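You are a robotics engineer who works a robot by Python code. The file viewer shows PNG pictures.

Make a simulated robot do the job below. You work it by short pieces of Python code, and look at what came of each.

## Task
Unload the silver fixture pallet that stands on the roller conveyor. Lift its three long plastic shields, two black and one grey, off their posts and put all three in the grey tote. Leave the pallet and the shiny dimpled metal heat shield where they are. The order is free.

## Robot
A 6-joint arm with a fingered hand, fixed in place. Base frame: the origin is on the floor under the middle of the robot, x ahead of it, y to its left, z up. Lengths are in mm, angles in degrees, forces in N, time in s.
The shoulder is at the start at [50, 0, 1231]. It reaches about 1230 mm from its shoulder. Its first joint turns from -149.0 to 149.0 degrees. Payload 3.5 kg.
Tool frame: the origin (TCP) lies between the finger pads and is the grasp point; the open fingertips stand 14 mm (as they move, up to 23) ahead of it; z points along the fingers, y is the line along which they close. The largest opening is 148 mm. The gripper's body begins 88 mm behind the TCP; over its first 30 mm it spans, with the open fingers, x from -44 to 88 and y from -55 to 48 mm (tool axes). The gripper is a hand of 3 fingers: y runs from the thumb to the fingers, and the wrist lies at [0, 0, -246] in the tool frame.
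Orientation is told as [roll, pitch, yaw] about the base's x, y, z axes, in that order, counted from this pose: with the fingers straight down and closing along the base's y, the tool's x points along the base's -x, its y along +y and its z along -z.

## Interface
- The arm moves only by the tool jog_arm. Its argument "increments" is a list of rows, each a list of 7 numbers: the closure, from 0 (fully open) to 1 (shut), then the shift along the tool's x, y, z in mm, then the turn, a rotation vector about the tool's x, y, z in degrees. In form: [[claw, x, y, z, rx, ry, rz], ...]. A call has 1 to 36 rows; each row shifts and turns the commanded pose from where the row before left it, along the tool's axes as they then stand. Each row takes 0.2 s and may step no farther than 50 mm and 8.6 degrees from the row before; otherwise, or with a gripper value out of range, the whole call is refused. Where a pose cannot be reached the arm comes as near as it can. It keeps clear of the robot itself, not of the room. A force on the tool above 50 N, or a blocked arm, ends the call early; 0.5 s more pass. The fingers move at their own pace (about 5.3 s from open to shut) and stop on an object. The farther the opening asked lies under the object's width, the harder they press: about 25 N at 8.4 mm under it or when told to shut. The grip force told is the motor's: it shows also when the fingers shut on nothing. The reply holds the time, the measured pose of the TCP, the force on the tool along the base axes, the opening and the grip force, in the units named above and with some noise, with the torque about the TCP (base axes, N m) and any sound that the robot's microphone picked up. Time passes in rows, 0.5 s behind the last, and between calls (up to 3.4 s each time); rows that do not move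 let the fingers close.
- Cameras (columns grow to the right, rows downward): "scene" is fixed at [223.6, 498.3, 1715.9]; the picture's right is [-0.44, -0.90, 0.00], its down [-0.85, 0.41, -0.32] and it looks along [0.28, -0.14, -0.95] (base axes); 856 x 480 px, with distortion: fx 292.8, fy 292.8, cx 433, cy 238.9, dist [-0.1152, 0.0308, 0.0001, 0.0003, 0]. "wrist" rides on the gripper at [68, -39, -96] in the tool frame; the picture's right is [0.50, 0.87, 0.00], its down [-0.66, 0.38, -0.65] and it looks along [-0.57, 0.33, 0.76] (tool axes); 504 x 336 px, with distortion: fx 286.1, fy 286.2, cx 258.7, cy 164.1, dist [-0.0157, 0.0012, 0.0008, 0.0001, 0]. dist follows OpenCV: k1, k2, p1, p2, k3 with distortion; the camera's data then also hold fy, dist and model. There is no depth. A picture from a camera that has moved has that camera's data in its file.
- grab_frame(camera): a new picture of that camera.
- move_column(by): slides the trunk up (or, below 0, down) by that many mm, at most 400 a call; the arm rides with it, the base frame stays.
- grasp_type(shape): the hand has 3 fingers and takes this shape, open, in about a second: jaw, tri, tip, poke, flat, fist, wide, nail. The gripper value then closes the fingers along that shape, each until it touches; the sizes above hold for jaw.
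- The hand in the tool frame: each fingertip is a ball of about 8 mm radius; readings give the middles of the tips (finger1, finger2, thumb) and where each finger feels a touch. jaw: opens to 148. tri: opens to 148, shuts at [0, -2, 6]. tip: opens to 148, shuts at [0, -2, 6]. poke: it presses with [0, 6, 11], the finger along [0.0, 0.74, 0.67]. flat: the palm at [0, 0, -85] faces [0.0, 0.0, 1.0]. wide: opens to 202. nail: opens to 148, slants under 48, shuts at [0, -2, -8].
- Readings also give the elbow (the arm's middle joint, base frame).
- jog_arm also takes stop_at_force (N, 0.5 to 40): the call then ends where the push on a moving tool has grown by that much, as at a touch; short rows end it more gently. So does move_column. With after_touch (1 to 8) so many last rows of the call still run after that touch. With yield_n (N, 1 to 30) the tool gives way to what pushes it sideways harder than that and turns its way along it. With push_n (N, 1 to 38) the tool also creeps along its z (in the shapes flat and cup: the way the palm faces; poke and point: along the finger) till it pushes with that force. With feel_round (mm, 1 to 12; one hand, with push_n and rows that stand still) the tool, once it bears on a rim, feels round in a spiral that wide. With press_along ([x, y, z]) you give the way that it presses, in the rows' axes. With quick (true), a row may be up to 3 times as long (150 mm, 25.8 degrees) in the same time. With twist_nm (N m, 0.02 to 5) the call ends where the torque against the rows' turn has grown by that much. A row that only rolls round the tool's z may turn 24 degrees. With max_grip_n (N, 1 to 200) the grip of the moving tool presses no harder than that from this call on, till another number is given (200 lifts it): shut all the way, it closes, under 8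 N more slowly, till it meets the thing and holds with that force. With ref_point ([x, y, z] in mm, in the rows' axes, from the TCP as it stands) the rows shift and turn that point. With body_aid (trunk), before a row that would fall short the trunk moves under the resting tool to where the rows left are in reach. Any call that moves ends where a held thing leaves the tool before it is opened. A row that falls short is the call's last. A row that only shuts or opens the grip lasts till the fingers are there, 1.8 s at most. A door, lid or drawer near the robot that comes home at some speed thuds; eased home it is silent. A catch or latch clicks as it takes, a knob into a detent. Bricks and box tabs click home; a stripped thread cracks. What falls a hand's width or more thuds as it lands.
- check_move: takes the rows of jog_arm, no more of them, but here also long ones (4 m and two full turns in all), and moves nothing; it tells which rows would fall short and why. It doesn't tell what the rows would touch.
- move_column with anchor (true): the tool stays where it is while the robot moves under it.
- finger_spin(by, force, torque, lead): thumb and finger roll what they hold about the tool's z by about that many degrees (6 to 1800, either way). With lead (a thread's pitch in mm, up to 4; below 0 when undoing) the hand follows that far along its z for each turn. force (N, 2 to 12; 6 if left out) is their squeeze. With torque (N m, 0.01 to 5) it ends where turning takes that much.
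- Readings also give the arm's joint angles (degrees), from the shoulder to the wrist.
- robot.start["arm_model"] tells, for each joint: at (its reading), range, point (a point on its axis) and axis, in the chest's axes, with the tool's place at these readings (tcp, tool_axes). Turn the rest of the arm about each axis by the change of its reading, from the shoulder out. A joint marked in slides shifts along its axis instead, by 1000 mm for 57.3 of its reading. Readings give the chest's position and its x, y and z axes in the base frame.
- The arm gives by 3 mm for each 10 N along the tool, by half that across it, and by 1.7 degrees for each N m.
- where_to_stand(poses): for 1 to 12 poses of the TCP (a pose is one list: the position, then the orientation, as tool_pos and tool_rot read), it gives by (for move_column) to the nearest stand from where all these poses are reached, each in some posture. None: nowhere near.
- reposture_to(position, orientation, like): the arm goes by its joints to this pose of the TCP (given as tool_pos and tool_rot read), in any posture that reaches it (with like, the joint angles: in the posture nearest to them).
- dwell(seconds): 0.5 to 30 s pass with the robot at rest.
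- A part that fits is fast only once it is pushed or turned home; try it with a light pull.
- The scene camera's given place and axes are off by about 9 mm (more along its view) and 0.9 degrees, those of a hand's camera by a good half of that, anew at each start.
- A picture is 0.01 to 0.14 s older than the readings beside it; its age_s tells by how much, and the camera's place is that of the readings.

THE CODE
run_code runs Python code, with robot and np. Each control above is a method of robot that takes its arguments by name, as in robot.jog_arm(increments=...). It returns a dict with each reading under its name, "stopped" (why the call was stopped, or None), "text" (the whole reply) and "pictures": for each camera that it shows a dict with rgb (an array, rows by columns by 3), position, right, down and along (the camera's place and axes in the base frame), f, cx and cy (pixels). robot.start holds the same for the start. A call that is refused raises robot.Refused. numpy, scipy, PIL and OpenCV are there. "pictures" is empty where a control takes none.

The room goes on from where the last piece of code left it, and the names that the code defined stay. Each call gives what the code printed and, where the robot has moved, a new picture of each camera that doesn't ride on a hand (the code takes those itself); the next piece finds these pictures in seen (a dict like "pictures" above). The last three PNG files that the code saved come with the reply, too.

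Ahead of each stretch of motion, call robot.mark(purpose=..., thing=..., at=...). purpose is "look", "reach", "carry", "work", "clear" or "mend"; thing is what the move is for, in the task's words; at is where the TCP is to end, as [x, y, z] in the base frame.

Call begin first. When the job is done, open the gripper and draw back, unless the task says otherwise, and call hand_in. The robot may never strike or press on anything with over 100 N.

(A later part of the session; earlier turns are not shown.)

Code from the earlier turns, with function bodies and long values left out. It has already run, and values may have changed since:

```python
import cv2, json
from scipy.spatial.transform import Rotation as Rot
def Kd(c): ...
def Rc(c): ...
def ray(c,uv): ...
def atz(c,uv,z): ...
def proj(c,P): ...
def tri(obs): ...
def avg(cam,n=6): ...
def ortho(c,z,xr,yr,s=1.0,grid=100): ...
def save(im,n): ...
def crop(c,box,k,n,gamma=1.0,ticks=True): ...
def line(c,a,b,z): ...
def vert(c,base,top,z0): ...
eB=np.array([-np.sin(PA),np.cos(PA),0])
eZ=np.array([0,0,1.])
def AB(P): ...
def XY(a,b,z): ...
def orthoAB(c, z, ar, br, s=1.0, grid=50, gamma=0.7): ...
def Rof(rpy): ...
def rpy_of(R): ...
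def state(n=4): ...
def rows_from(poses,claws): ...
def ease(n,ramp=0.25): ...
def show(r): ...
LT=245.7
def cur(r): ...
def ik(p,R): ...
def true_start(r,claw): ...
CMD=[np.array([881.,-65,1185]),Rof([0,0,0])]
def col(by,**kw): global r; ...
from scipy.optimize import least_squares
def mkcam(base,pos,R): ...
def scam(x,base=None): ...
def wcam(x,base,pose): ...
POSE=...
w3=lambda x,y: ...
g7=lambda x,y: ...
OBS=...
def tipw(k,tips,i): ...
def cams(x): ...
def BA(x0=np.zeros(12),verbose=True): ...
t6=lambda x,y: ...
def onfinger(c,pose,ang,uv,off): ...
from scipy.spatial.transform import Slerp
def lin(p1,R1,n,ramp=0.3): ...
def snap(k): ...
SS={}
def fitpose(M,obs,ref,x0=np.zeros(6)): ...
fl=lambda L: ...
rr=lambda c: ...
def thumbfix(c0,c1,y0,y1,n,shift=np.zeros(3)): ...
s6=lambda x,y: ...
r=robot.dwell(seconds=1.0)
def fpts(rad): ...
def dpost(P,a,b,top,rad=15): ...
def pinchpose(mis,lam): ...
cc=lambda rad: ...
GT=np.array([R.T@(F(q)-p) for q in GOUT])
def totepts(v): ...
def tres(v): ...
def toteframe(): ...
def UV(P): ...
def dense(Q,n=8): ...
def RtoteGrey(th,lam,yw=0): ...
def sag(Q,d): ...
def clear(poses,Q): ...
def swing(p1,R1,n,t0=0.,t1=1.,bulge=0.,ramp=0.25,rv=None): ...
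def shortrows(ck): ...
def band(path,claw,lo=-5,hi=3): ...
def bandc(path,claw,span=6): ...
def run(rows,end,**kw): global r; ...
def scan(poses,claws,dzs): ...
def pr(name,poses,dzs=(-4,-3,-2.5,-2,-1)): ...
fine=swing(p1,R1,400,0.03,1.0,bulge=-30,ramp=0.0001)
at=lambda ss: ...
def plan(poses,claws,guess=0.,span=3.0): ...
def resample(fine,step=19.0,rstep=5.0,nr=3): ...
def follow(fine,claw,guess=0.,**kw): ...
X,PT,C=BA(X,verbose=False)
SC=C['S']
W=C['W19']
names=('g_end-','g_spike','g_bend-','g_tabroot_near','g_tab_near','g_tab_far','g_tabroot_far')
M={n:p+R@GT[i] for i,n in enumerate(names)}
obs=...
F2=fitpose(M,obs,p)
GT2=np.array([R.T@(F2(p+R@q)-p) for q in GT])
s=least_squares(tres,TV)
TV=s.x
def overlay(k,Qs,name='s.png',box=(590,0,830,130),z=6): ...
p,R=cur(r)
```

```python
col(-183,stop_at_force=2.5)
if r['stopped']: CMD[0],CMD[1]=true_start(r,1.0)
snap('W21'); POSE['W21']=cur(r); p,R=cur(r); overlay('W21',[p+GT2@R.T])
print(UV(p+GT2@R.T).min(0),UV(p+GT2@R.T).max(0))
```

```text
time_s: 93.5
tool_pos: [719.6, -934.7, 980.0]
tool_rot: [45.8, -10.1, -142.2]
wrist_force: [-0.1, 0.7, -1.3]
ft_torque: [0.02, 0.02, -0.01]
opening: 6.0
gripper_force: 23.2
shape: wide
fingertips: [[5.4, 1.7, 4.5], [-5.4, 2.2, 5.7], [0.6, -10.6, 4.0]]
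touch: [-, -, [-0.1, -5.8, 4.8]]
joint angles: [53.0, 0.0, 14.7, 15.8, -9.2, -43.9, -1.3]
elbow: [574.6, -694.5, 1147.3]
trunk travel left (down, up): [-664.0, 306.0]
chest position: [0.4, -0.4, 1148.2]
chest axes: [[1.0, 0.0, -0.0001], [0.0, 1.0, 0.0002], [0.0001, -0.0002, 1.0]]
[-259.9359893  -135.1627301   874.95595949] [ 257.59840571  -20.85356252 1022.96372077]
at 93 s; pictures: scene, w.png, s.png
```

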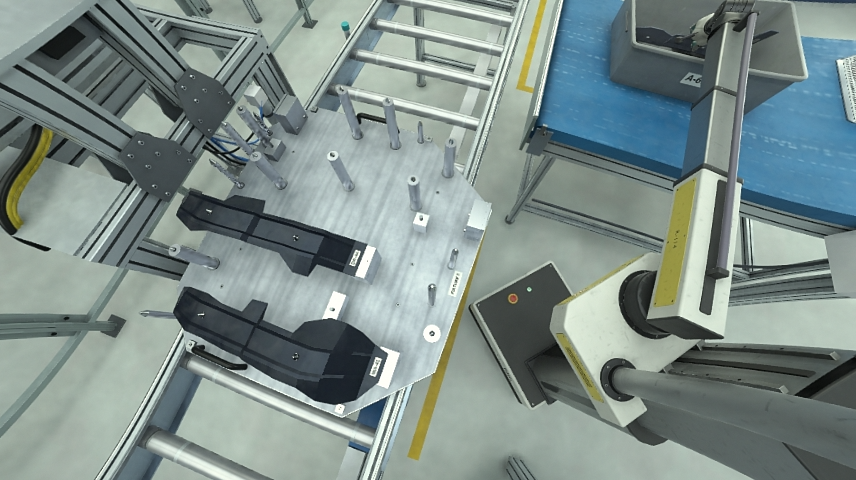

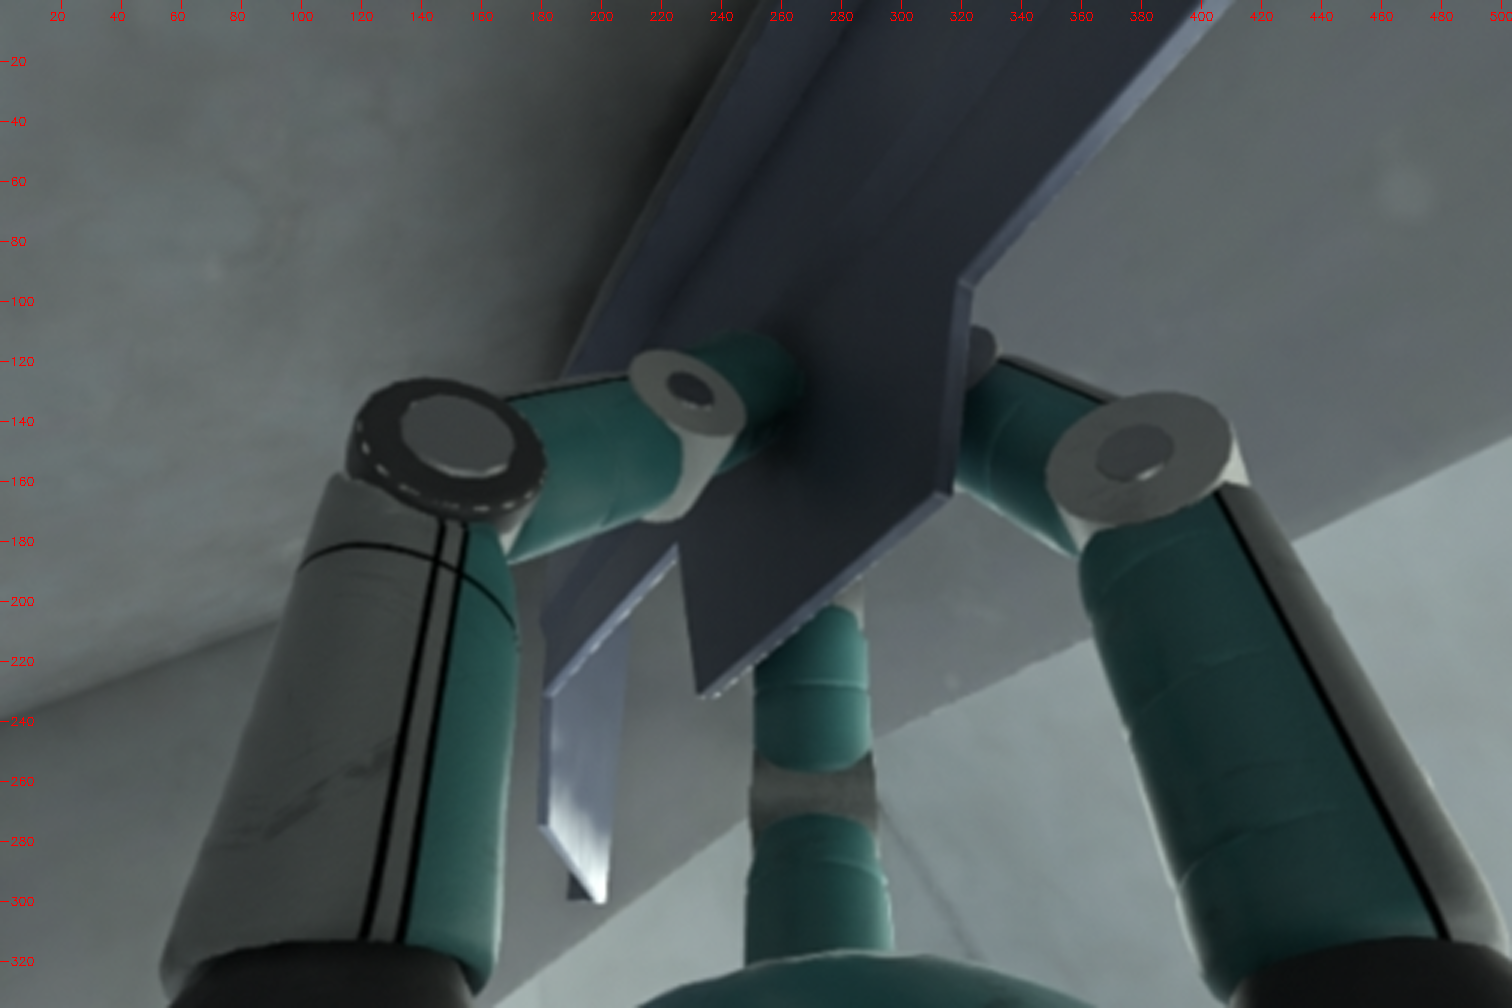

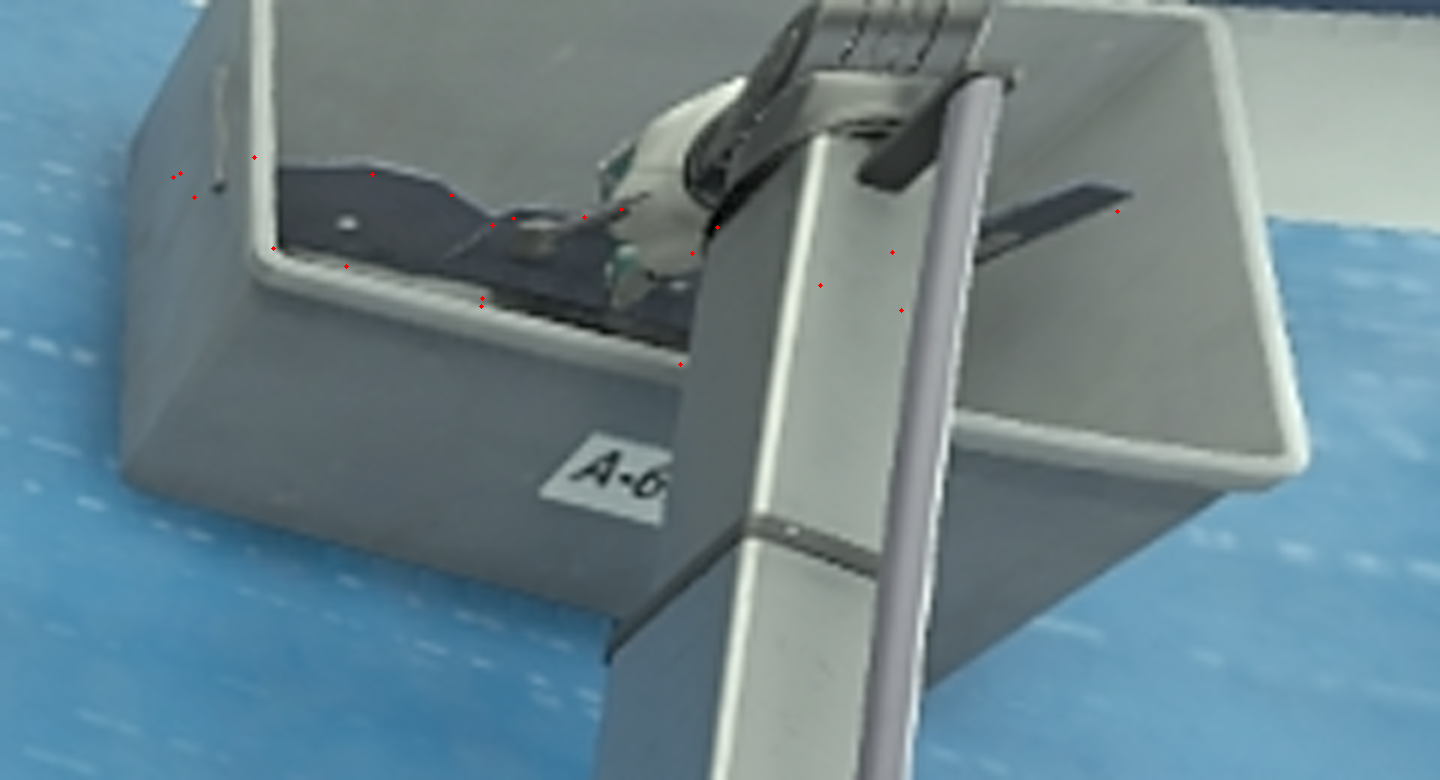

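```python
col(-7)
robot.mark(purpose='clear',thing='grey shield',at=list(map(float,CMD[0]+300*eZ)))
r=robot.jog_arm(increments=[[float(c),0,0,0,0,0,0] for c in (0.66,0.33,0.0)]); print(r['text'])
snap('W22'); POSE['W22']=cur(r); overlay('W22',[])
```

```text
time_s: 94.2
tool_pos: [718.6, -934.2, 972.6]
tool_rot: [45.8, -10.1, -142.2]
wrist_force: [-0.1, -0.7, -0.7]
ft_torque: [0.01, 0.01, 0.0]
opening: 6.0
gripper_force: 23.0
shape: wide
fingertips: [[5.4, 1.7, 4.5], [-5.4, 2.2, 5.7], [0.6, -10.6, 4.0]]
touch: [-, -, [0.6, -5.8, 5.0]]
joint angles: [53.1, 0.0, 14.7, 15.8, -9.2, -43.9, -1.3]
elbow: [574.4, -697.0, 1140.3]
trunk travel left (down, up): [-657.0, 313.0]
chest position: [1.5, -0.3, 1141.4]
chest axes: [[1.0, 0.0, -0.0001], [0.0, 1.0, 0.0002], [0.0001, -0.0002, 1.0]]
time_s: 98.9
tool_pos: [719.7, -934.6, 973.3]
tool_rot: [45.8, -10.1, -142.2]
wrist_force: [0.5, 0.8, -0.1]
mean force: [-0.14, 0.1, -0.66]
ft_torque: [0.0, -0.02, -0.02]
opening: 202.1
gripper_force: 0.1
shape: wide
fingertips: [[96.0, 55.0, -12.4], [-95.9, 55.1, -11.6], [-0.1, -108.7, -13.8]]
joint angles: [53.0, 0.0, 14.7, 15.8, -9.2, -43.9, -1.3]
elbow: [576.3, -699.5, 1141.9]
joints allow a turn about the tool's z of: [170.0, -170.0]
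trunk travel left (down, up): [-657.0, 313.0]
chest position: [1.5, -0.2, 1141.6]
chest axes: [[1.0, 0.0, -0.0001], [0.0, 1.0, 0.0001], [0.0001, -0.0001, 1.0]]
at 99 s; pictures: scene, w.png, s.png
```

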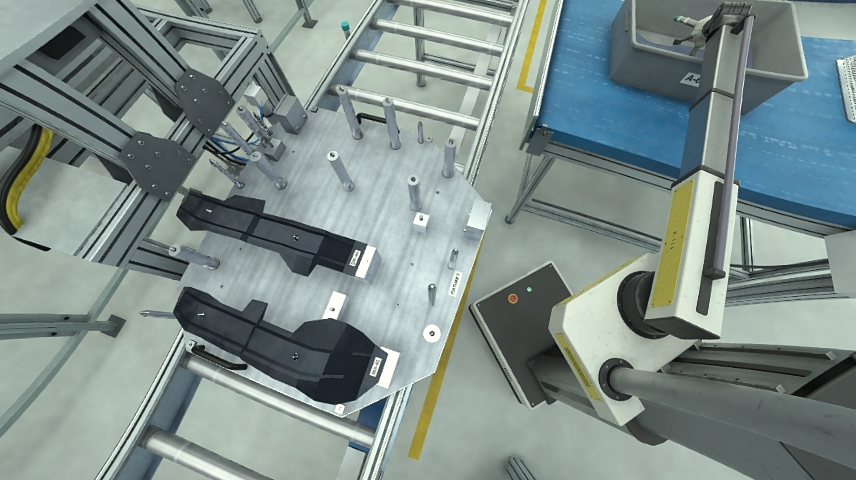

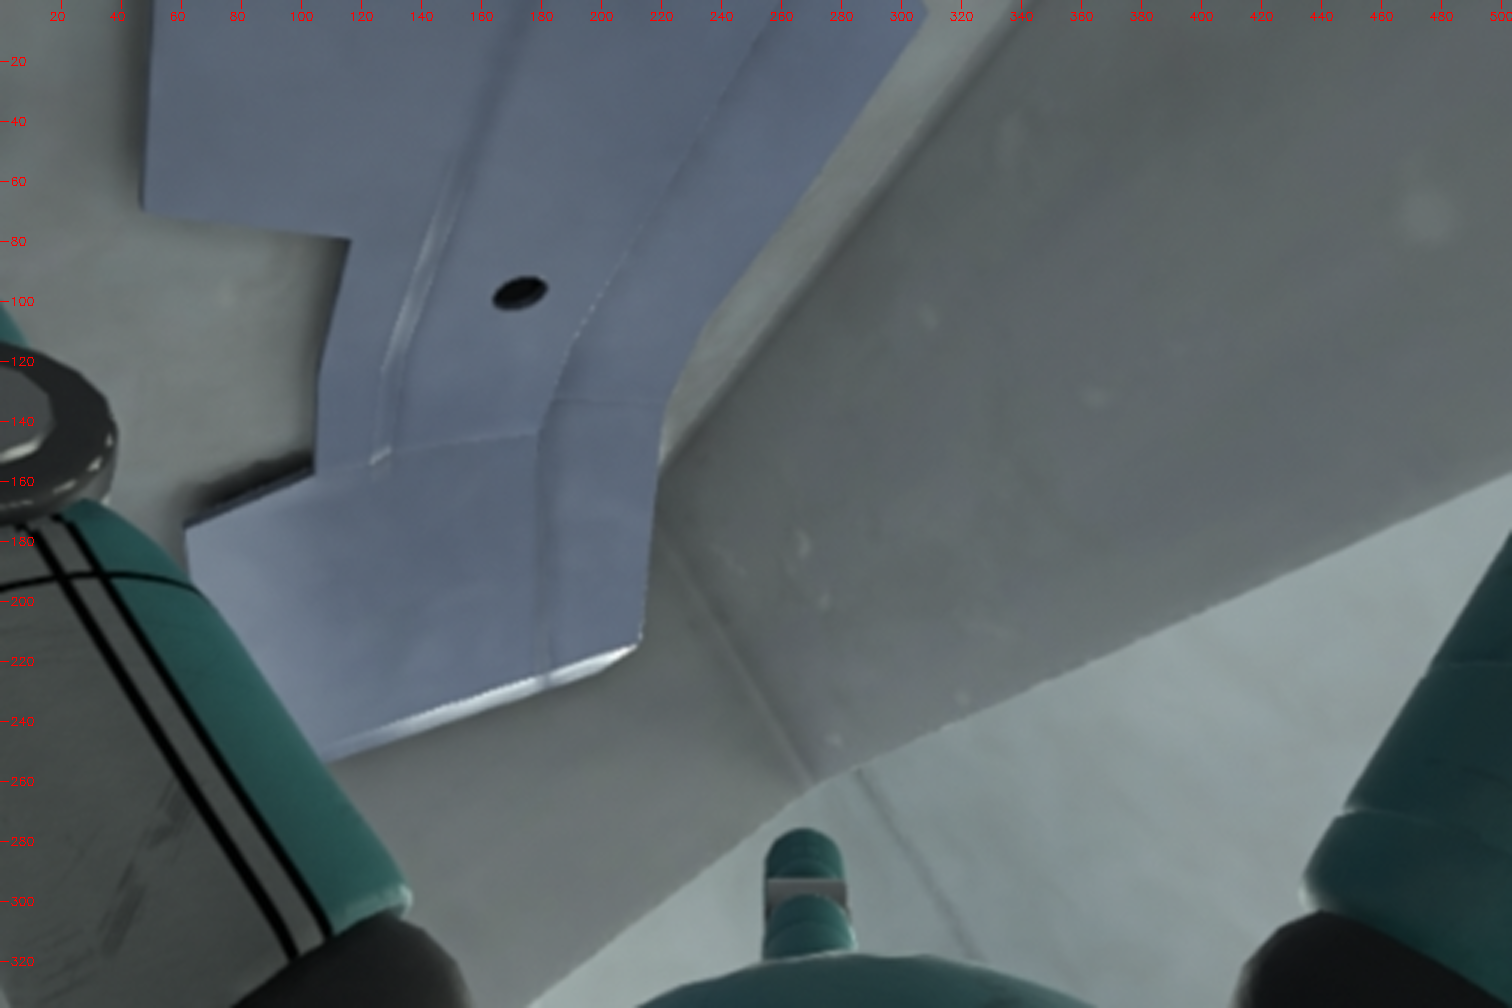

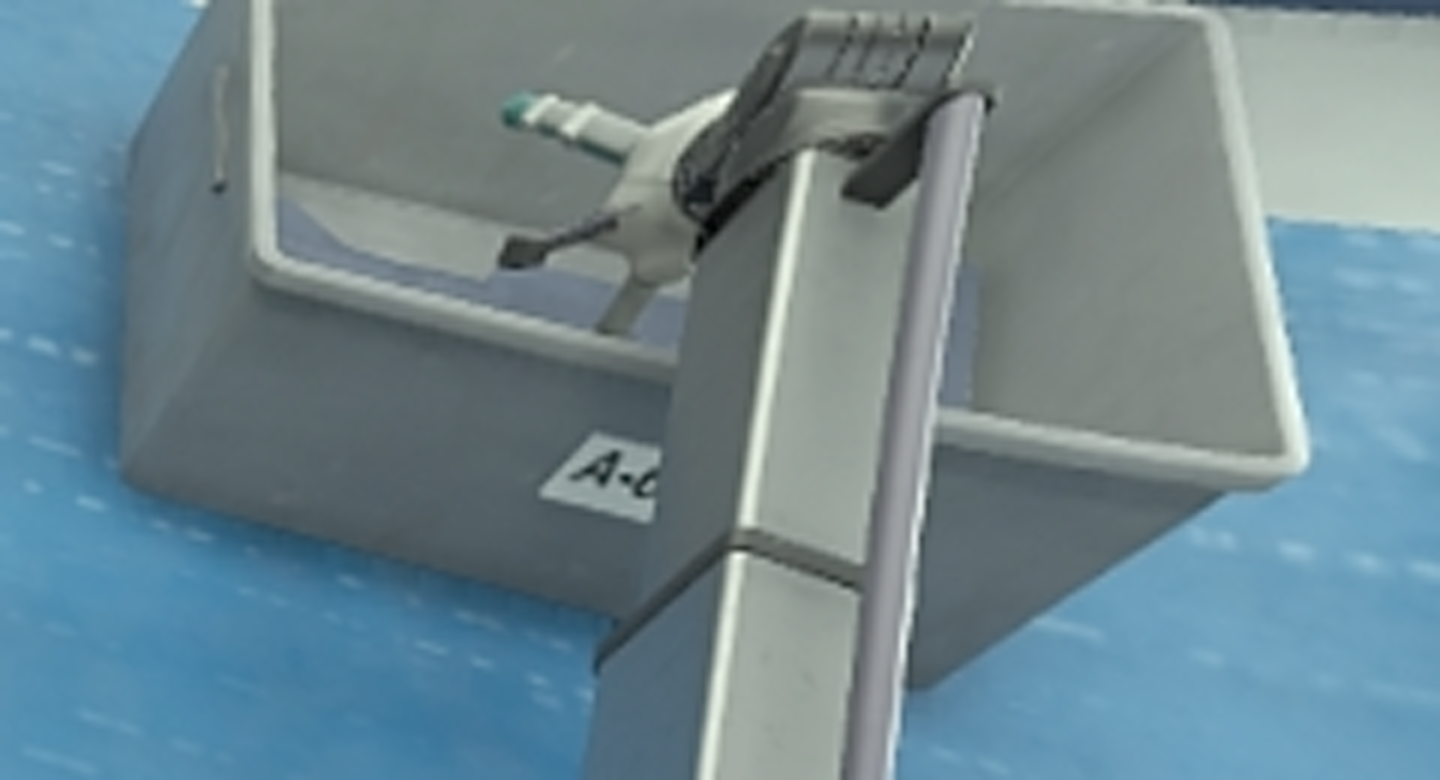

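```python
C=cams(X);W=C['W22']
print('grey in tote',UV(np.array([atz(W,w3(*u),z) for u,z in[((143,208),897),((520,293),891),((185,527),905),((928,12),890),((668,403),890)]])).round())
col(292)
CMD[0],CMD[1]=true_start(r,0.0)
wz=(CMD[0]-LT*CMD[1][:,2])[2]
pH=XY(975,80,wz-LT); RH=Rof([0,0,46.5])
b=bandc([(XY(700,-300,wz-LT),Rof([0,0,-45])),(pH,RH)],0.0); print(wz,b,r['chest position'])
pH[2]+=b[0]
robot.mark(purpose='reach',thing='middle black shield',at=list(map(float,XY(980,80,1035))))
q=ik(pH,RH); print(q)
r=robot.reposture_to(position=list(map(float,pH)),orientation=[0.,0.,46.5],like=[float(q['q1']),0.,13.5,15.5,0.,-90.,float(q['q7'])]); print(r['text'])
CMD[0],CMD[1]=pH.copy(),RH.copy()
snap('M1'); overlay('M1',[])
```

```text
grey in tote [[ -36.   20.  897.]
 [ -80.  -56.  891.]
 [-124.   20.  905.]
 [   1. -138.  890.]
 [-166. -144.  890.]]
time_s: 103.1
tool_pos: [719.4, -934.4, 1265.1]
tool_rot: [45.8, -10.1, -142.2]
wrist_force: [-0.1, 0.6, -0.4]
ft_torque: [-0.03, -0.02, 0.0]
opening: 202.1
gripper_force: 0.1
shape: wide
fingertips: [[96.0, 55.0, -12.4], [-95.9, 55.1, -11.6], [-0.1, -108.7, -13.8]]
joint angles: [53.0, 0.0, 14.7, 15.8, -9.2, -44.0, -1.3]
elbow: [575.6, -698.3, 1432.5]
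trunk travel left (down, up): [-949.0, 21.0]
chest position: [1.2, 0.6, 1433.6]
chest axes: [[1.0, 0.0, 0.0], [0.0, 1.0, 0.0001], [0.0, -0.0001, 1.0]]
1433.7239406707006 (np.float64(-0.9090909090909087), np.float64(4.363636363636364)) [1.2, 0.6, 1433.6]
{'q1': np.float64(-53.0), 'rad': np.float64(947.4), 'wz': np.float64(1432.8), 'q5': np.float64(-0.0), 'q6': np.float64(-90.0), 'q7': np.float64(-83.5)}
time_s: 110.0
tool_pos: [619.8, 757.4, 1188.9]
tool_rot: [0.0, 0.2, 46.5]
wrist_force: [-0.1, -0.1, -0.5]
ft_torque: [-0.02, 0.0, -0.03]
opening: 202.1
gripper_force: 0.1
shape: wide
fingertips: [[96.0, 54.9, -12.3], [-95.9, 55.1, -11.6], [-0.1, -108.7, -13.8]]
joint angles: [-53.1, 0.0, 14.2, 14.9, 0.0, -90.1, -83.4]
elbow: [558.5, 677.9, 1437.7]
trunk travel left (down, up): [-949.0, 21.0]
chest position: [-0.1, 0.7, 1435.2]
chest axes: [[1.0, 0.0, -0.0001], [0.0, 1.0, -0.0002], [0.0001, 0.0002, 1.0]]
at 110 s; pictures: scene, w.png, s.png
```

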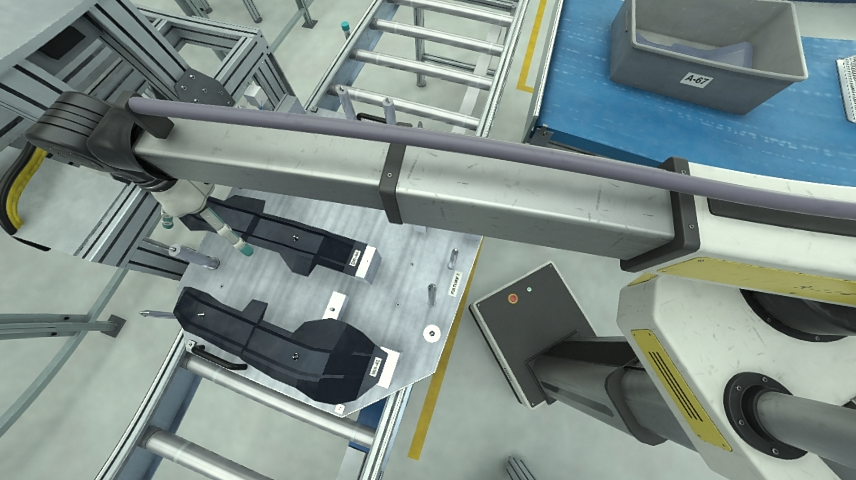

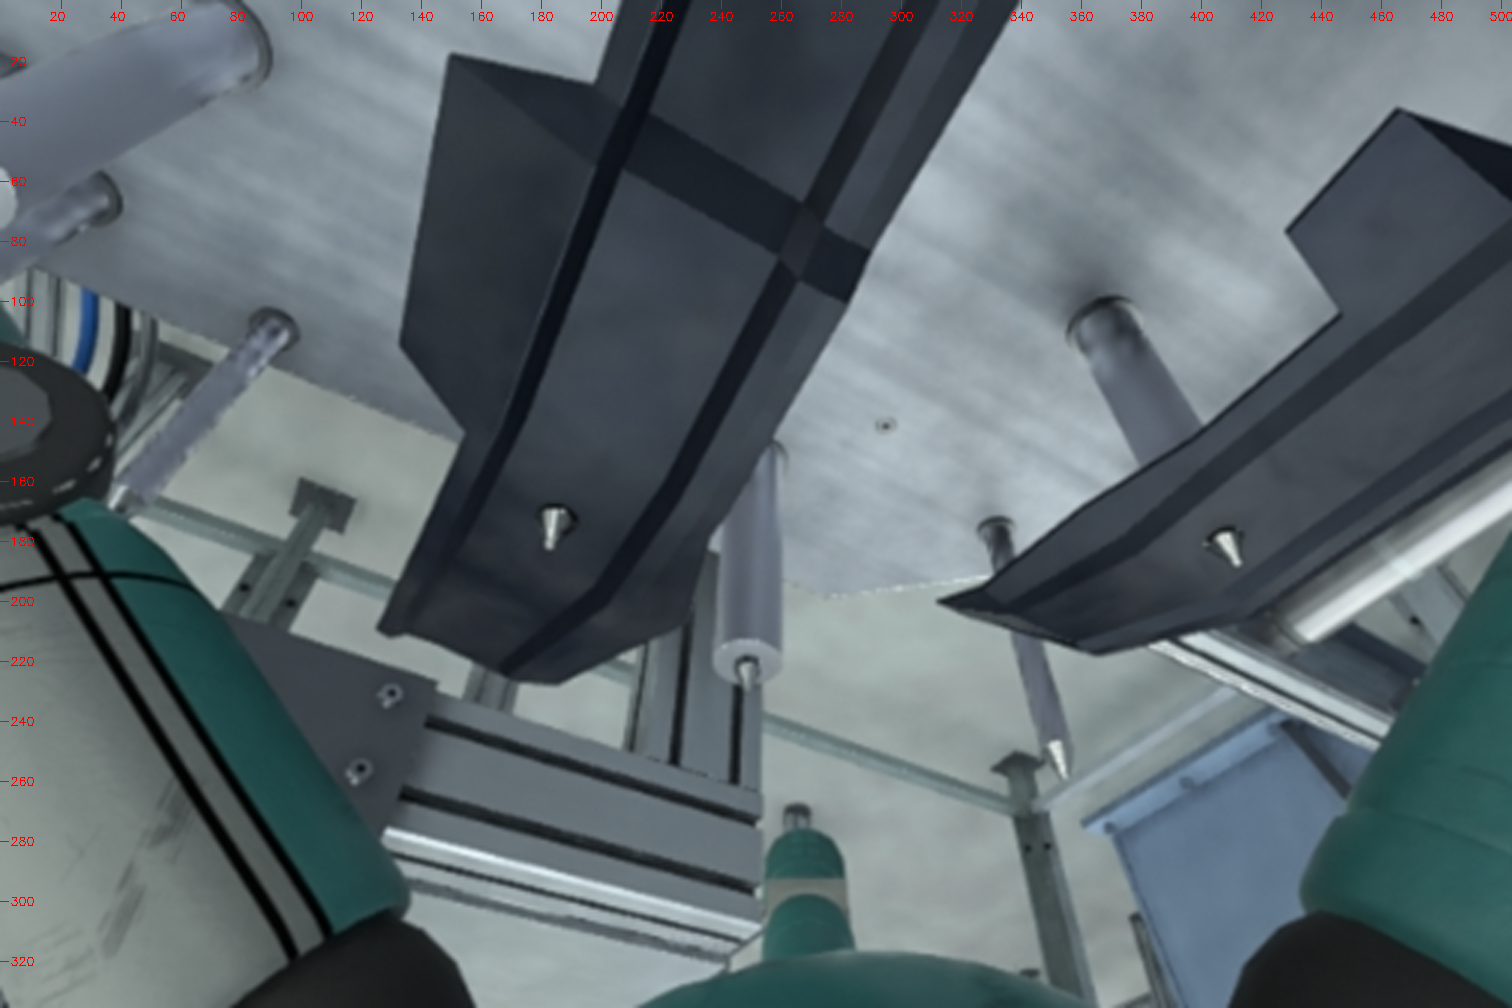

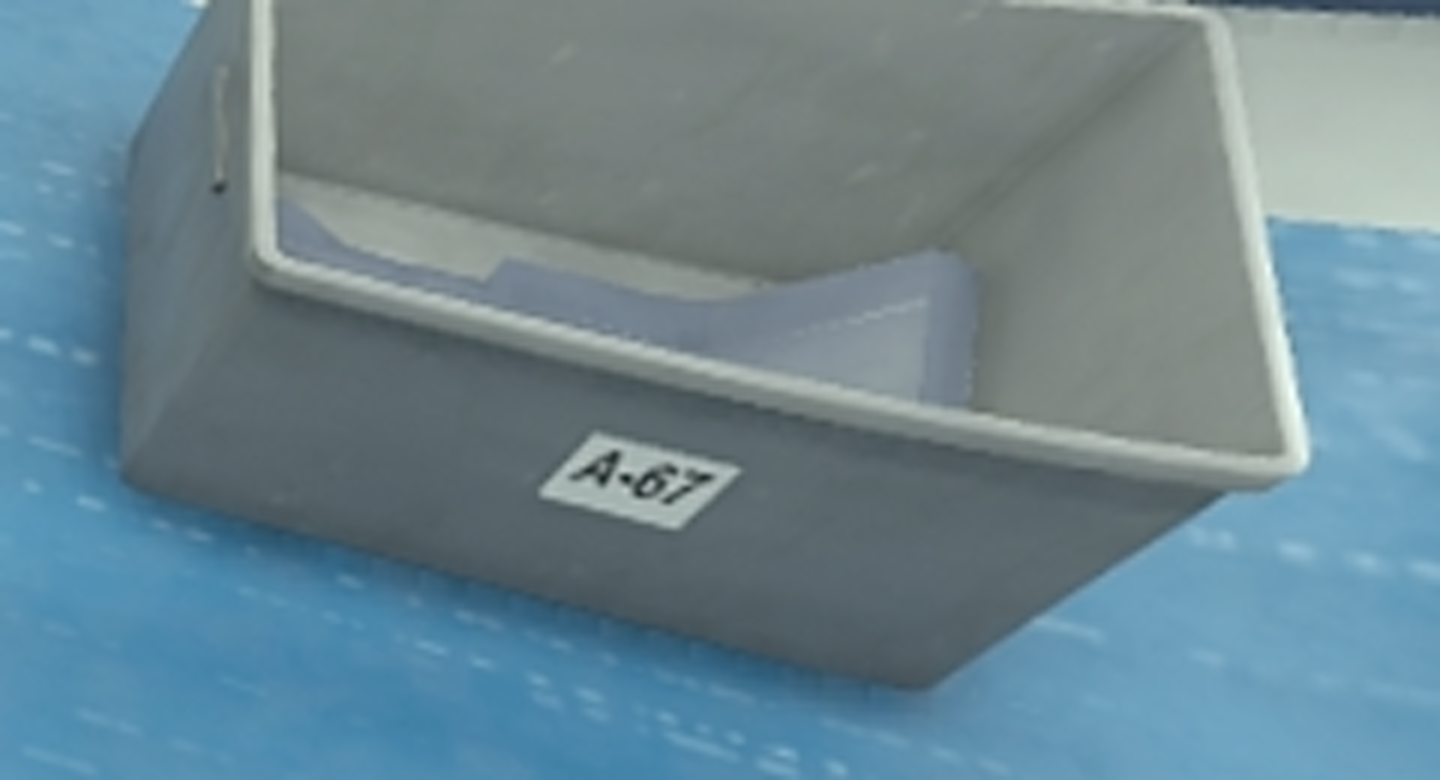

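```python
m7=lambda x,y:(165+x/7-.5,175+y/7-.5)
n6=lambda x,y:(165+x/6-.5,275+y/6-.5)
OBS.update({
 'm_tab_near':[('M1',w3(451,54)),('S',m7(702,180))],
 'm_tabroot_near':[('M1',w3(596,84)),('S',m7(685,267))],
 'm_tab_far':[('M1',w3(399,344)),('S',m7(489,140))],
 'm_tabroot_far':[('M1',w3(465,432)),('S',m7(412,184))],
 'm_step_lo+':[('M1',w3(871,251)),('S',m7(572,469))],
 'm_step_hi+':[('M1',w3(848,302)),('S',m7(525,452))],
 'm_hole2':[('M1',w3(557,519)),('S',m7(314,258))],
 'm_wing':[('M1',w3(686,622)),('S',m7(182,389))],
 'm_tip+':[('M1',w3(556,686)),('S',m7(79,278))],
 'm_tip-':[('M1',w3(377,630)),('S',m7(175,110))],
 'screw2':[('M1',w3(885,425)),('S',m7(397,779))],
 'post4':[('M1',w3(747,662)),('S',m7(67,523))],
 'n_tab_near':[('M1',w3(1397,108)),('S',n6(618,170))],
 'n_tab_far':[('M1',w3(1286,231)),('S',n6(526,146))],
 'n_tabroot_far':[('M1',w3(1340,315)),('S',n6(462,219))],
 'n_hole2':[('M1',w3(1224,542)),('S',n6(224,240))],
 'n_tip-':[('M1',w3(937,601)),('S',n6(114,74))],
 'n_tip+':[('M1',w3(1098,656)),('S',n6(50,222))],
})
X,PT,C=BA(X,verbose=False); SC=C['S']
for n in list(OBS)[-18:]: print(n,AB(PT[n]).round(1),[(proj(C[k],PT[n])[0]-uv).round(1).tolist() for k,uv in OBS[n]])
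z=PT['m_tabroot_near'][2]
save(np.vstack([orthoAB(SC,z,(660,1280),(-50,180),2.4,gamma=0.6),orthoAB(C['M1'],z,(660,1280),(-50,180),2.4,gamma=0.6)]),'o.png')
```

```text
x [  6.31 -10.78 -12.95  -0.4    0.08  -1.17  -1.57  -3.74  -6.08   0.03
  -0.21   0.32] sd [1.93 1.39 2.18 0.07 0.15 0.1  0.81 0.73 1.21 0.11 0.12 0.12]
m_tab_near [ 994.    -3.4 1072. ] [[-0.1, -0.1], [-0.1, 0.1]]
m_tabroot_near [ 982.5   28.8 1074. ] [[-0.1, -0.1], [-0.1, 0.1]]
m_tab_far [1070.8    7.8 1083.3] [[0.0, 0.2], [0.1, -0.0]]
m_tabroot_far [1086.    32.9 1089.1] [[0.1, -0.4], [-0.2, -0.1]]
m_step_lo+ [ 982.9  107.5 1078.8] [[-0.1, -0.3], [-0.2, 0.1]]
m_step_hi+ [ 995.2  107.7 1087.1] [[0.0, 0.1], [0.0, -0.0]]
m_hole2 [1104.8   68.6 1090.3] [[-0.1, 0.2], [0.1, 0.1]]
m_wing [1126.6  125.5 1091.4] [[0.3, -0.5], [-0.2, -0.2]]
m_tip+ [1193.8  100.8 1086. ] [[-0.1, 0.1], [0.0, 0.0]]
m_tip- [1199.3   31.5 1082.9] [[0.0, -0.0], [-0.0, -0.0]]
screw2 [1127.   232.4  901.3] [[0.0, -0.1], [-0.0, -0.0]]
post4 [1184.7  180.6 1048.5] [[0.1, -0.2], [-0.1, -0.1]]
n_tab_near [ 886.8  220.4 1045. ] [[0.1, 0.3], [0.2, -0.1]]
n_tab_far [ 926.5  224.  1044.7] [[0.1, 0.6], [0.3, -0.1]]
n_tabroot_far [ 935.7  257.1 1050.5] [[0.0, 0.0], [0.0, -0.0]]
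n_hole2 [1019.   294.6 1059.3] [[0.0, -0.2], [-0.1, -0.0]]
n_tip- [1140.2  259.6 1011.5] [[-0.1, 0.3], [0.1, 0.0]]
n_tip+ [1102.1  314.7 1048.2] [[0.0, -0.1], [-0.1, -0.0]]
at 110 s; pictures: o.png
```

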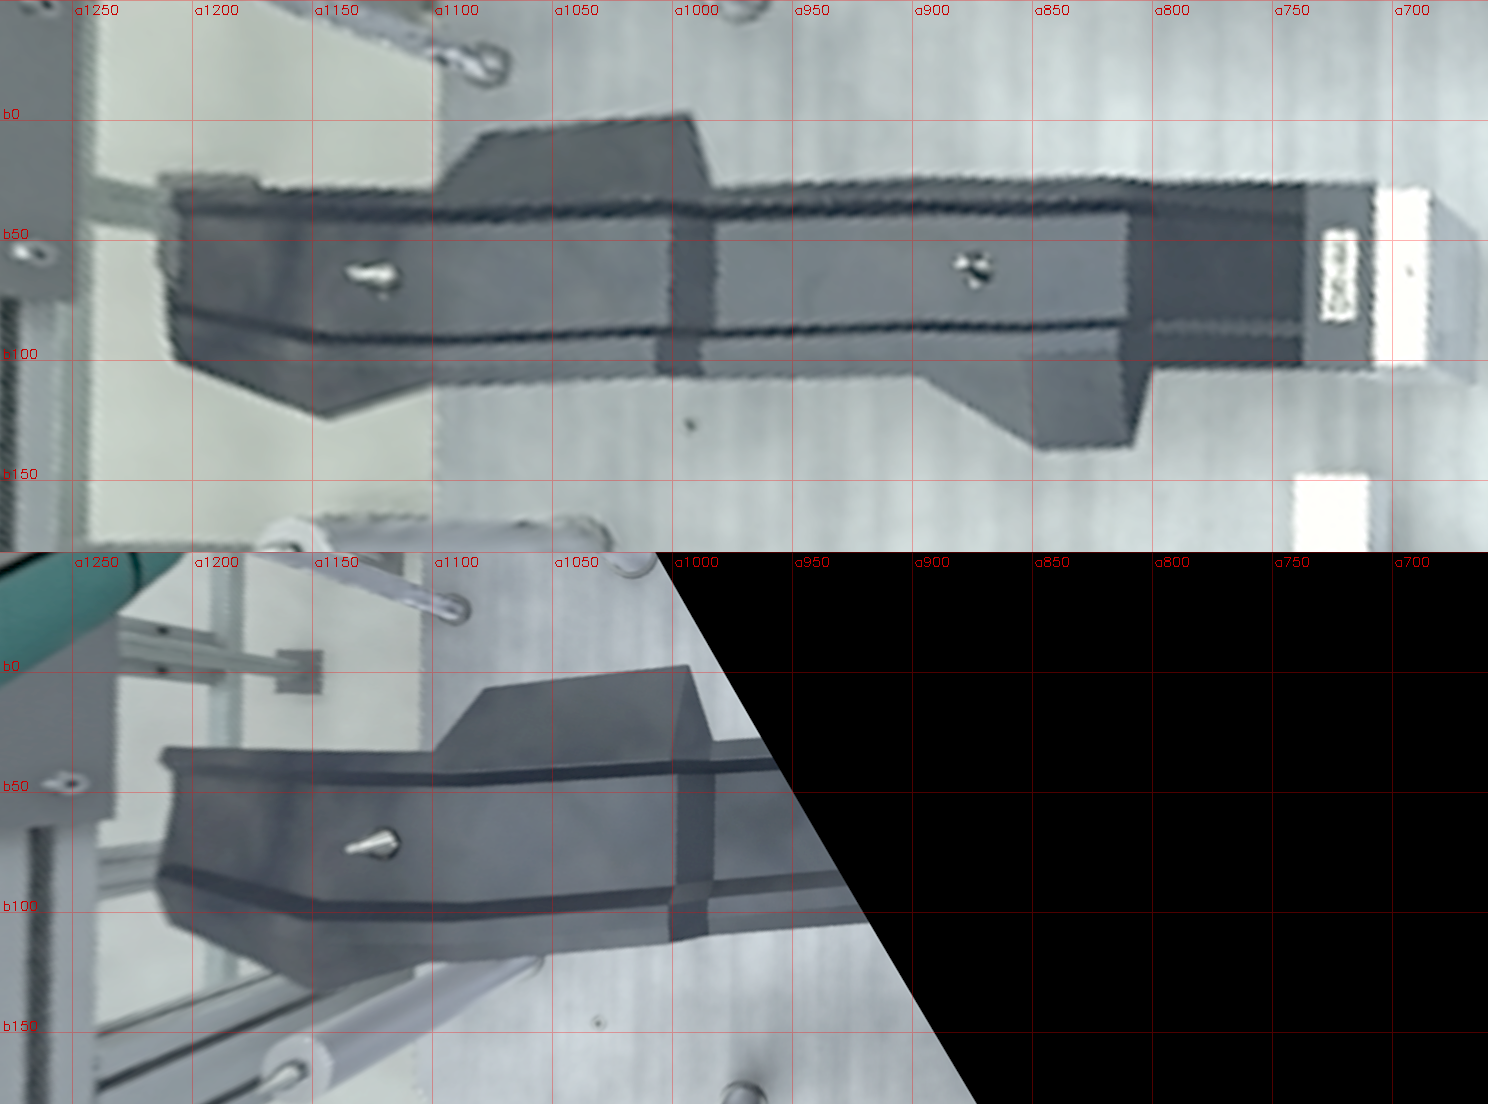

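```python
def gripfrom(T,Fp,Fm,depth=-15,re=6.5):
    # T thumb contact (-b edge), Fp/Fm finger contacts at +a/-a on the +b edge
    x=(Fm-Fp)/np.linalg.norm(Fm-Fp); y=(Fp-T)-((Fp-T)@x)*x; Wd=np.linalg.norm(y); y/=Wd; z=np.cross(x,y)
    rad=(Wd+2*re)/1.5
    return T+(rad-re)*y-depth*z,np.c_[x,y,z],rad
pM,RM,rad=gripfrom(XY(963,27.5,1073),XY(1013,108.5,1088),XY(913,106,1070))
print(AB(pM),rpy_of(RM),rad,ik(pM,RM))
CMD[0],CMD[1]=true_start(r,0.0); print(CMD[0],pH)
rows,end=plan(lin(pM+5*eB,RM,5),[cc(x) for x in np.linspace(109,88,6)[1:]])
if rows and run(rows,end):
    col(pM[2]+48-r['tool_pos'][2]); snap('M2'); C=cams(X)
    save(np.vstack([orthoAB(c,1074,(850,1150),(-20,140),3,gamma=0.6) for c in(SC,C['M1'],C['M2'])]),'o.png')
```

```text
[ 963.55887538   83.88516985 1062.0638632 ] [  3.98373301 -10.20085341  47.43209618] 61.94545796154832 {'q1': np.float64(-52.5), 'rad': np.float64(891.7), 'wz': np.float64(1303.3), 'q5': np.float64(3.1), 'q6': np.float64(-79.5), 'q7': np.float64(-85.5)}
[ 619.81434123  756.95172602 1188.1       ] [ 619.74472717  756.92897497 1187.11484976]
trim -0.6 (-2.8..1.6) rows 5 max step 4.1 2.8
time_s: 111.4
tool_pos: [604.5, 754.9, 1191.1]
tool_rot: [3.9, -10.0, 47.5]
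wrist_force: [-0.3, -0.9, -0.2]
ft_torque: [0.0, -0.03, -0.01]
opening: 165.0
gripper_force: 0.1
shape: wide
fingertips: [[78.6, 45.3, 1.3], [-76.7, 44.8, 1.8], [-0.3, -88.8, 1.9]]
joint angles: [-52.9, 0.0, 12.6, 13.3, 3.0, -79.6, -85.2]
elbow: [526.9, 631.7, 1435.2]
joints allow a turn about the tool's z of: [250.0, -80.0]
trunk travel left (down, up): [-949.0, 21.0]
chest position: [-0.2, 0.7, 1435.3]
chest axes: [[1.0, 0.0, 0.0], [0.0, 1.0, -0.0002], [0.0, 0.0002, 1.0]]
time_s: 112.9
tool_pos: [605.1, 754.6, 1110.8]
tool_rot: [3.9, -10.0, 47.5]
wrist_force: [0.0, 0.7, 0.0]
ft_torque: [0.02, -0.01, -0.02]
opening: 160.5
gripper_force: 0.0
shape: wide
fingertips: [[76.3, 44.0, 1.5], [-75.5, 43.7, 1.9], [0.3, -87.4, 1.7]]
joint angles: [-52.9, 0.0, 12.6, 13.3, 3.0, -79.6, -85.3]
elbow: [524.8, 631.5, 1353.6]
trunk travel left (down, up): [-868.0, 102.0]
chest position: [0.2, -0.4, 1352.6]
chest axes: [[1.0, 0.0, 0.0001], [0.0, 1.0, -0.0001], [-0.0001, 0.0001, 1.0]]
at 113 s; pictures: scene, w.png, o.png
```

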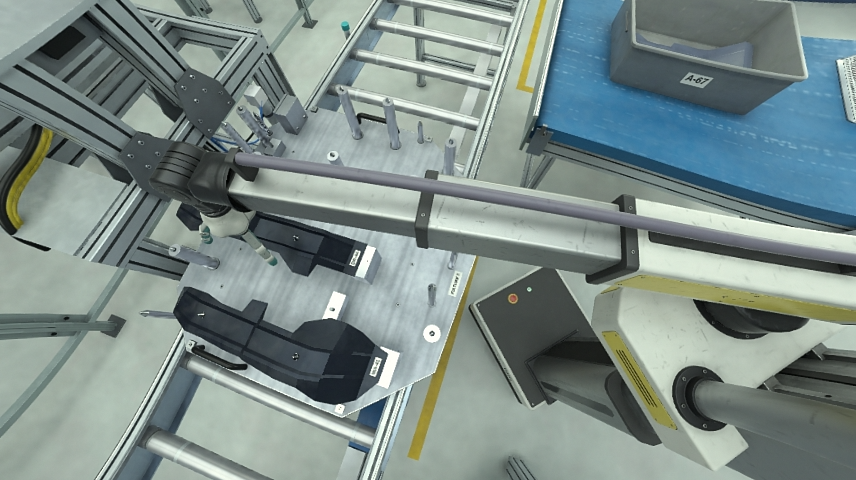

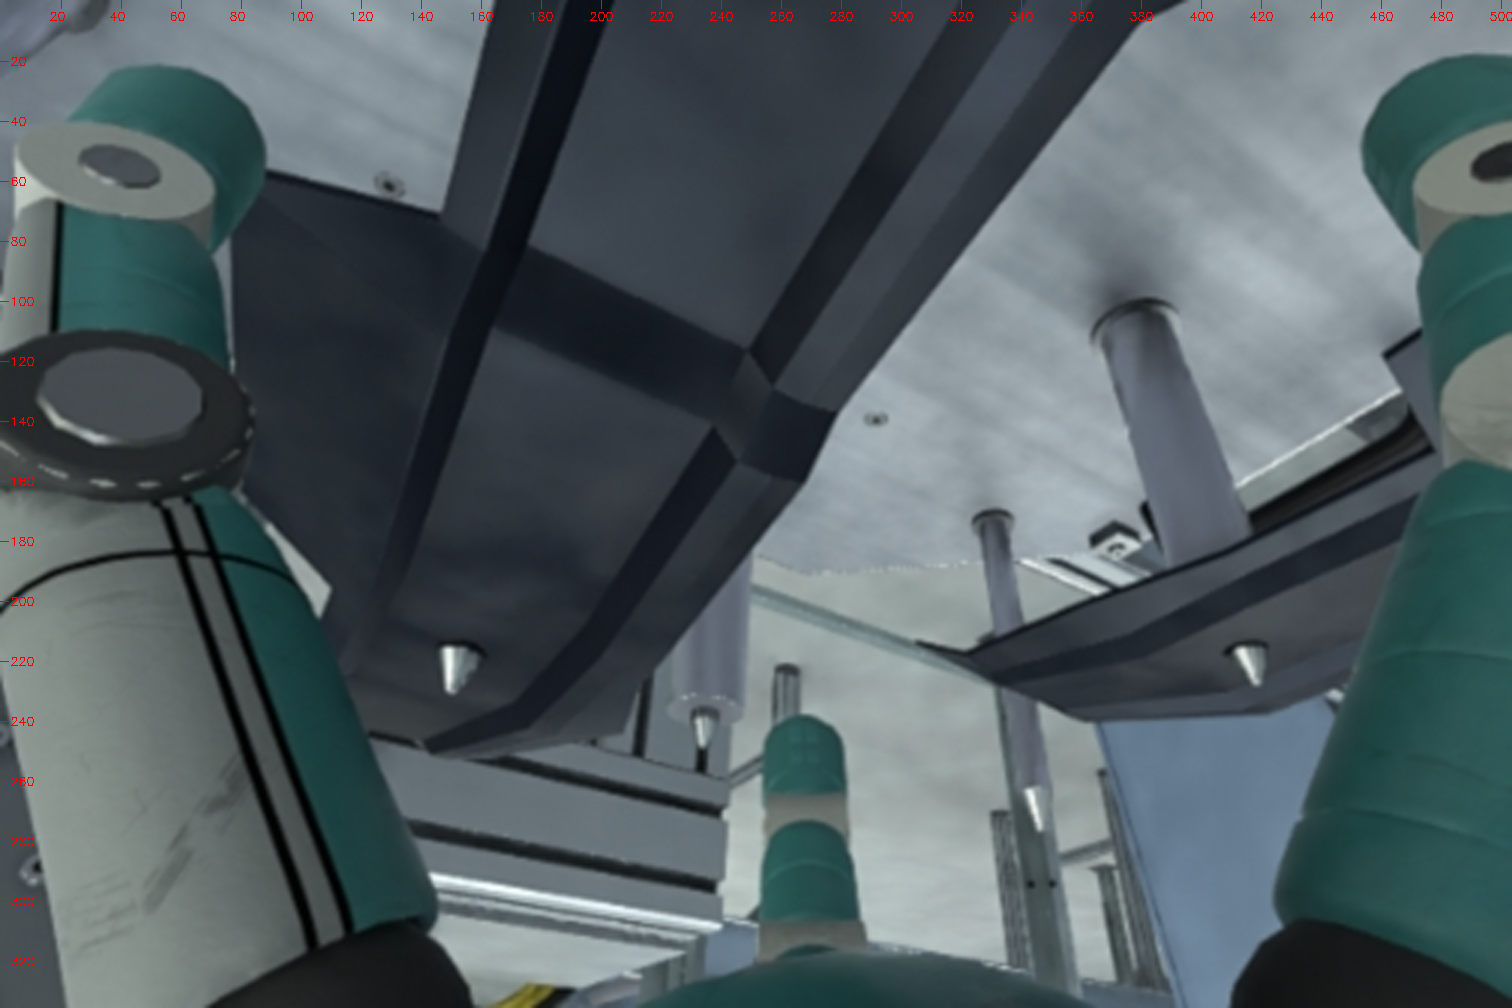

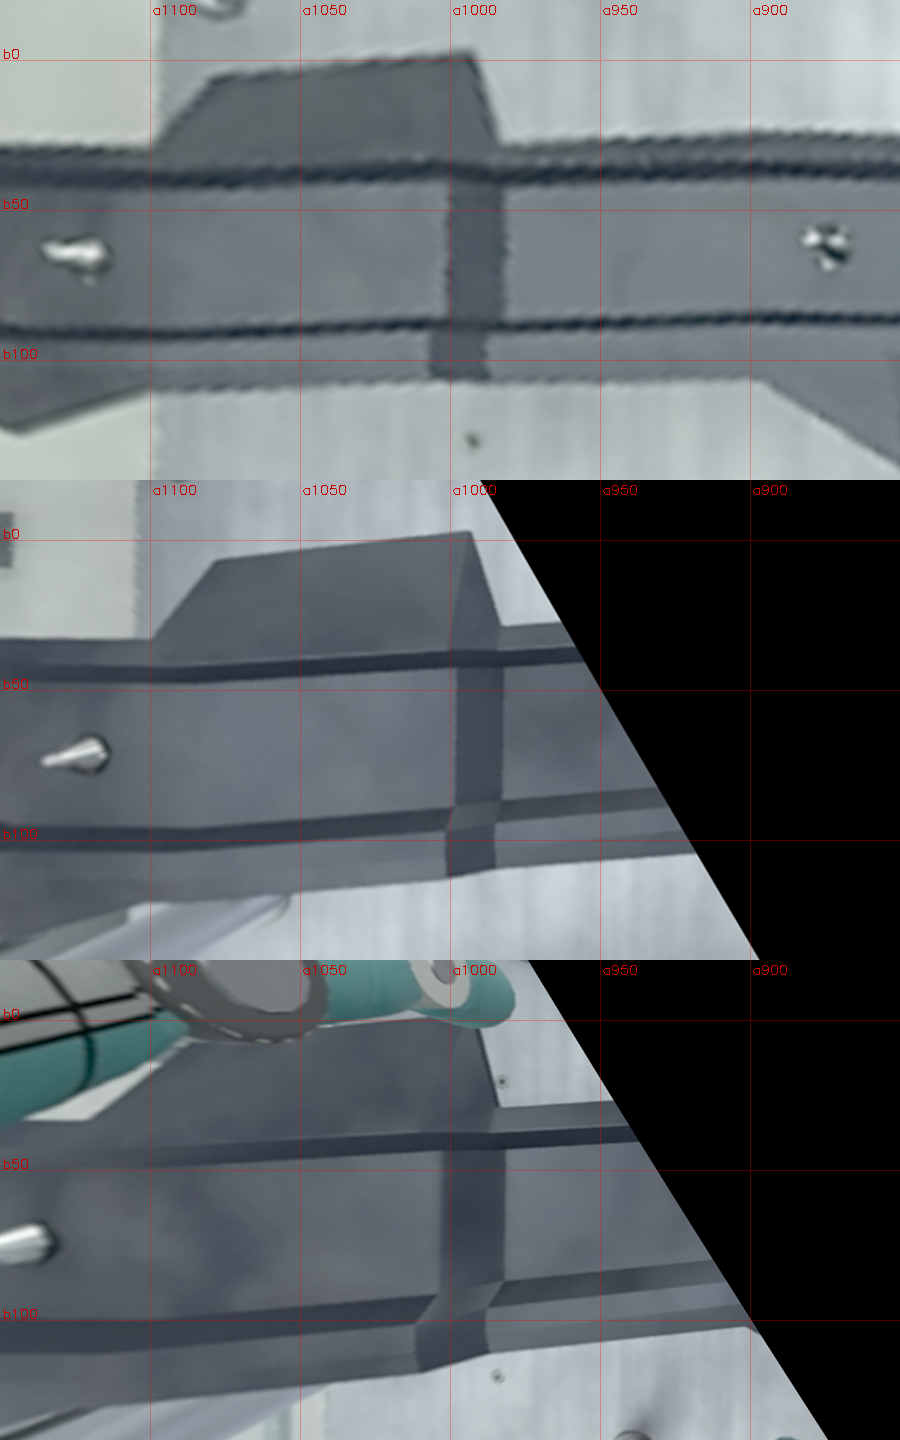

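```python
col(pM[2]-1.5-r['tool_pos'][2],stop_at_force=5)
if not r['stopped']:
    poses=lin(CMD[0]-4*eB,RM,6); cl=[cc(x) for x in np.linspace(88,66,7)[1:]]
    poses+=[poses[-1]]; cl+=[0.62]
    rows,end=plan(poses,cl)
    if rows: run(rows,end,max_grip_n=14)
snap('M3')
```

```text
time_s: 116.7
tool_pos: [604.1, 755.5, 1061.0]
tool_rot: [3.9, -10.0, 47.5]
wrist_force: [-0.2, 0.5, 0.4]
ft_torque: [-0.01, 0.0, -0.01]
opening: 160.5
gripper_force: 0.2
shape: wide
fingertips: [[76.3, 44.0, 1.5], [-75.5, 43.7, 1.9], [0.3, -87.4, 1.7]]
joint angles: [-52.9, 0.0, 12.6, 13.3, 3.0, -79.6, -85.2]
elbow: [528.7, 630.4, 1301.8]
trunk travel left (down, up): [-818.0, 152.0]
chest position: [-0.5, 0.3, 1303.3]
chest axes: [[1.0, 0.0, 0.0], [0.0, 1.0, -0.0002], [0.0, 0.0002, 1.0]]
trim -0.4 (-3.2..2.4) rows 7 max step 0.8 0.0
time_s: 121.2
tool_pos: [608.6, 750.9, 1060.9]
tool_rot: [4.0, -9.9, 47.6]
wrist_force: [1.6, -2.2, 0.0]
ft_torque: [0.04, 0.07, 0.14]
opening: 82.1
gripper_force: 14.0
shape: wide
fingertips: [[33.5, 23.9, 4.7], [-32.9, 24.7, 5.4], [-0.2, -57.1, 5.3]]
touch: [[45.5, 23.8, -15.9], [-47.1, 25.2, -18.7], [-0.7, -56.2, -20.5]]
joint angles: [-52.6, 0.0, 12.6, 13.3, 3.2, -79.7, -85.7]
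elbow: [531.0, 630.4, 1302.2]
joints allow a turn about the tool's z of: [250.0, -80.0]
trunk travel left (down, up): [-818.0, 152.0]
chest position: [-0.1, 0.3, 1303.3]
chest axes: [[1.0, -0.0004, -0.0003], [0.0004, 1.0, -0.0002], [0.0003, 0.0002, 1.0]]
at 121 s; pictures: scene, w.png
```

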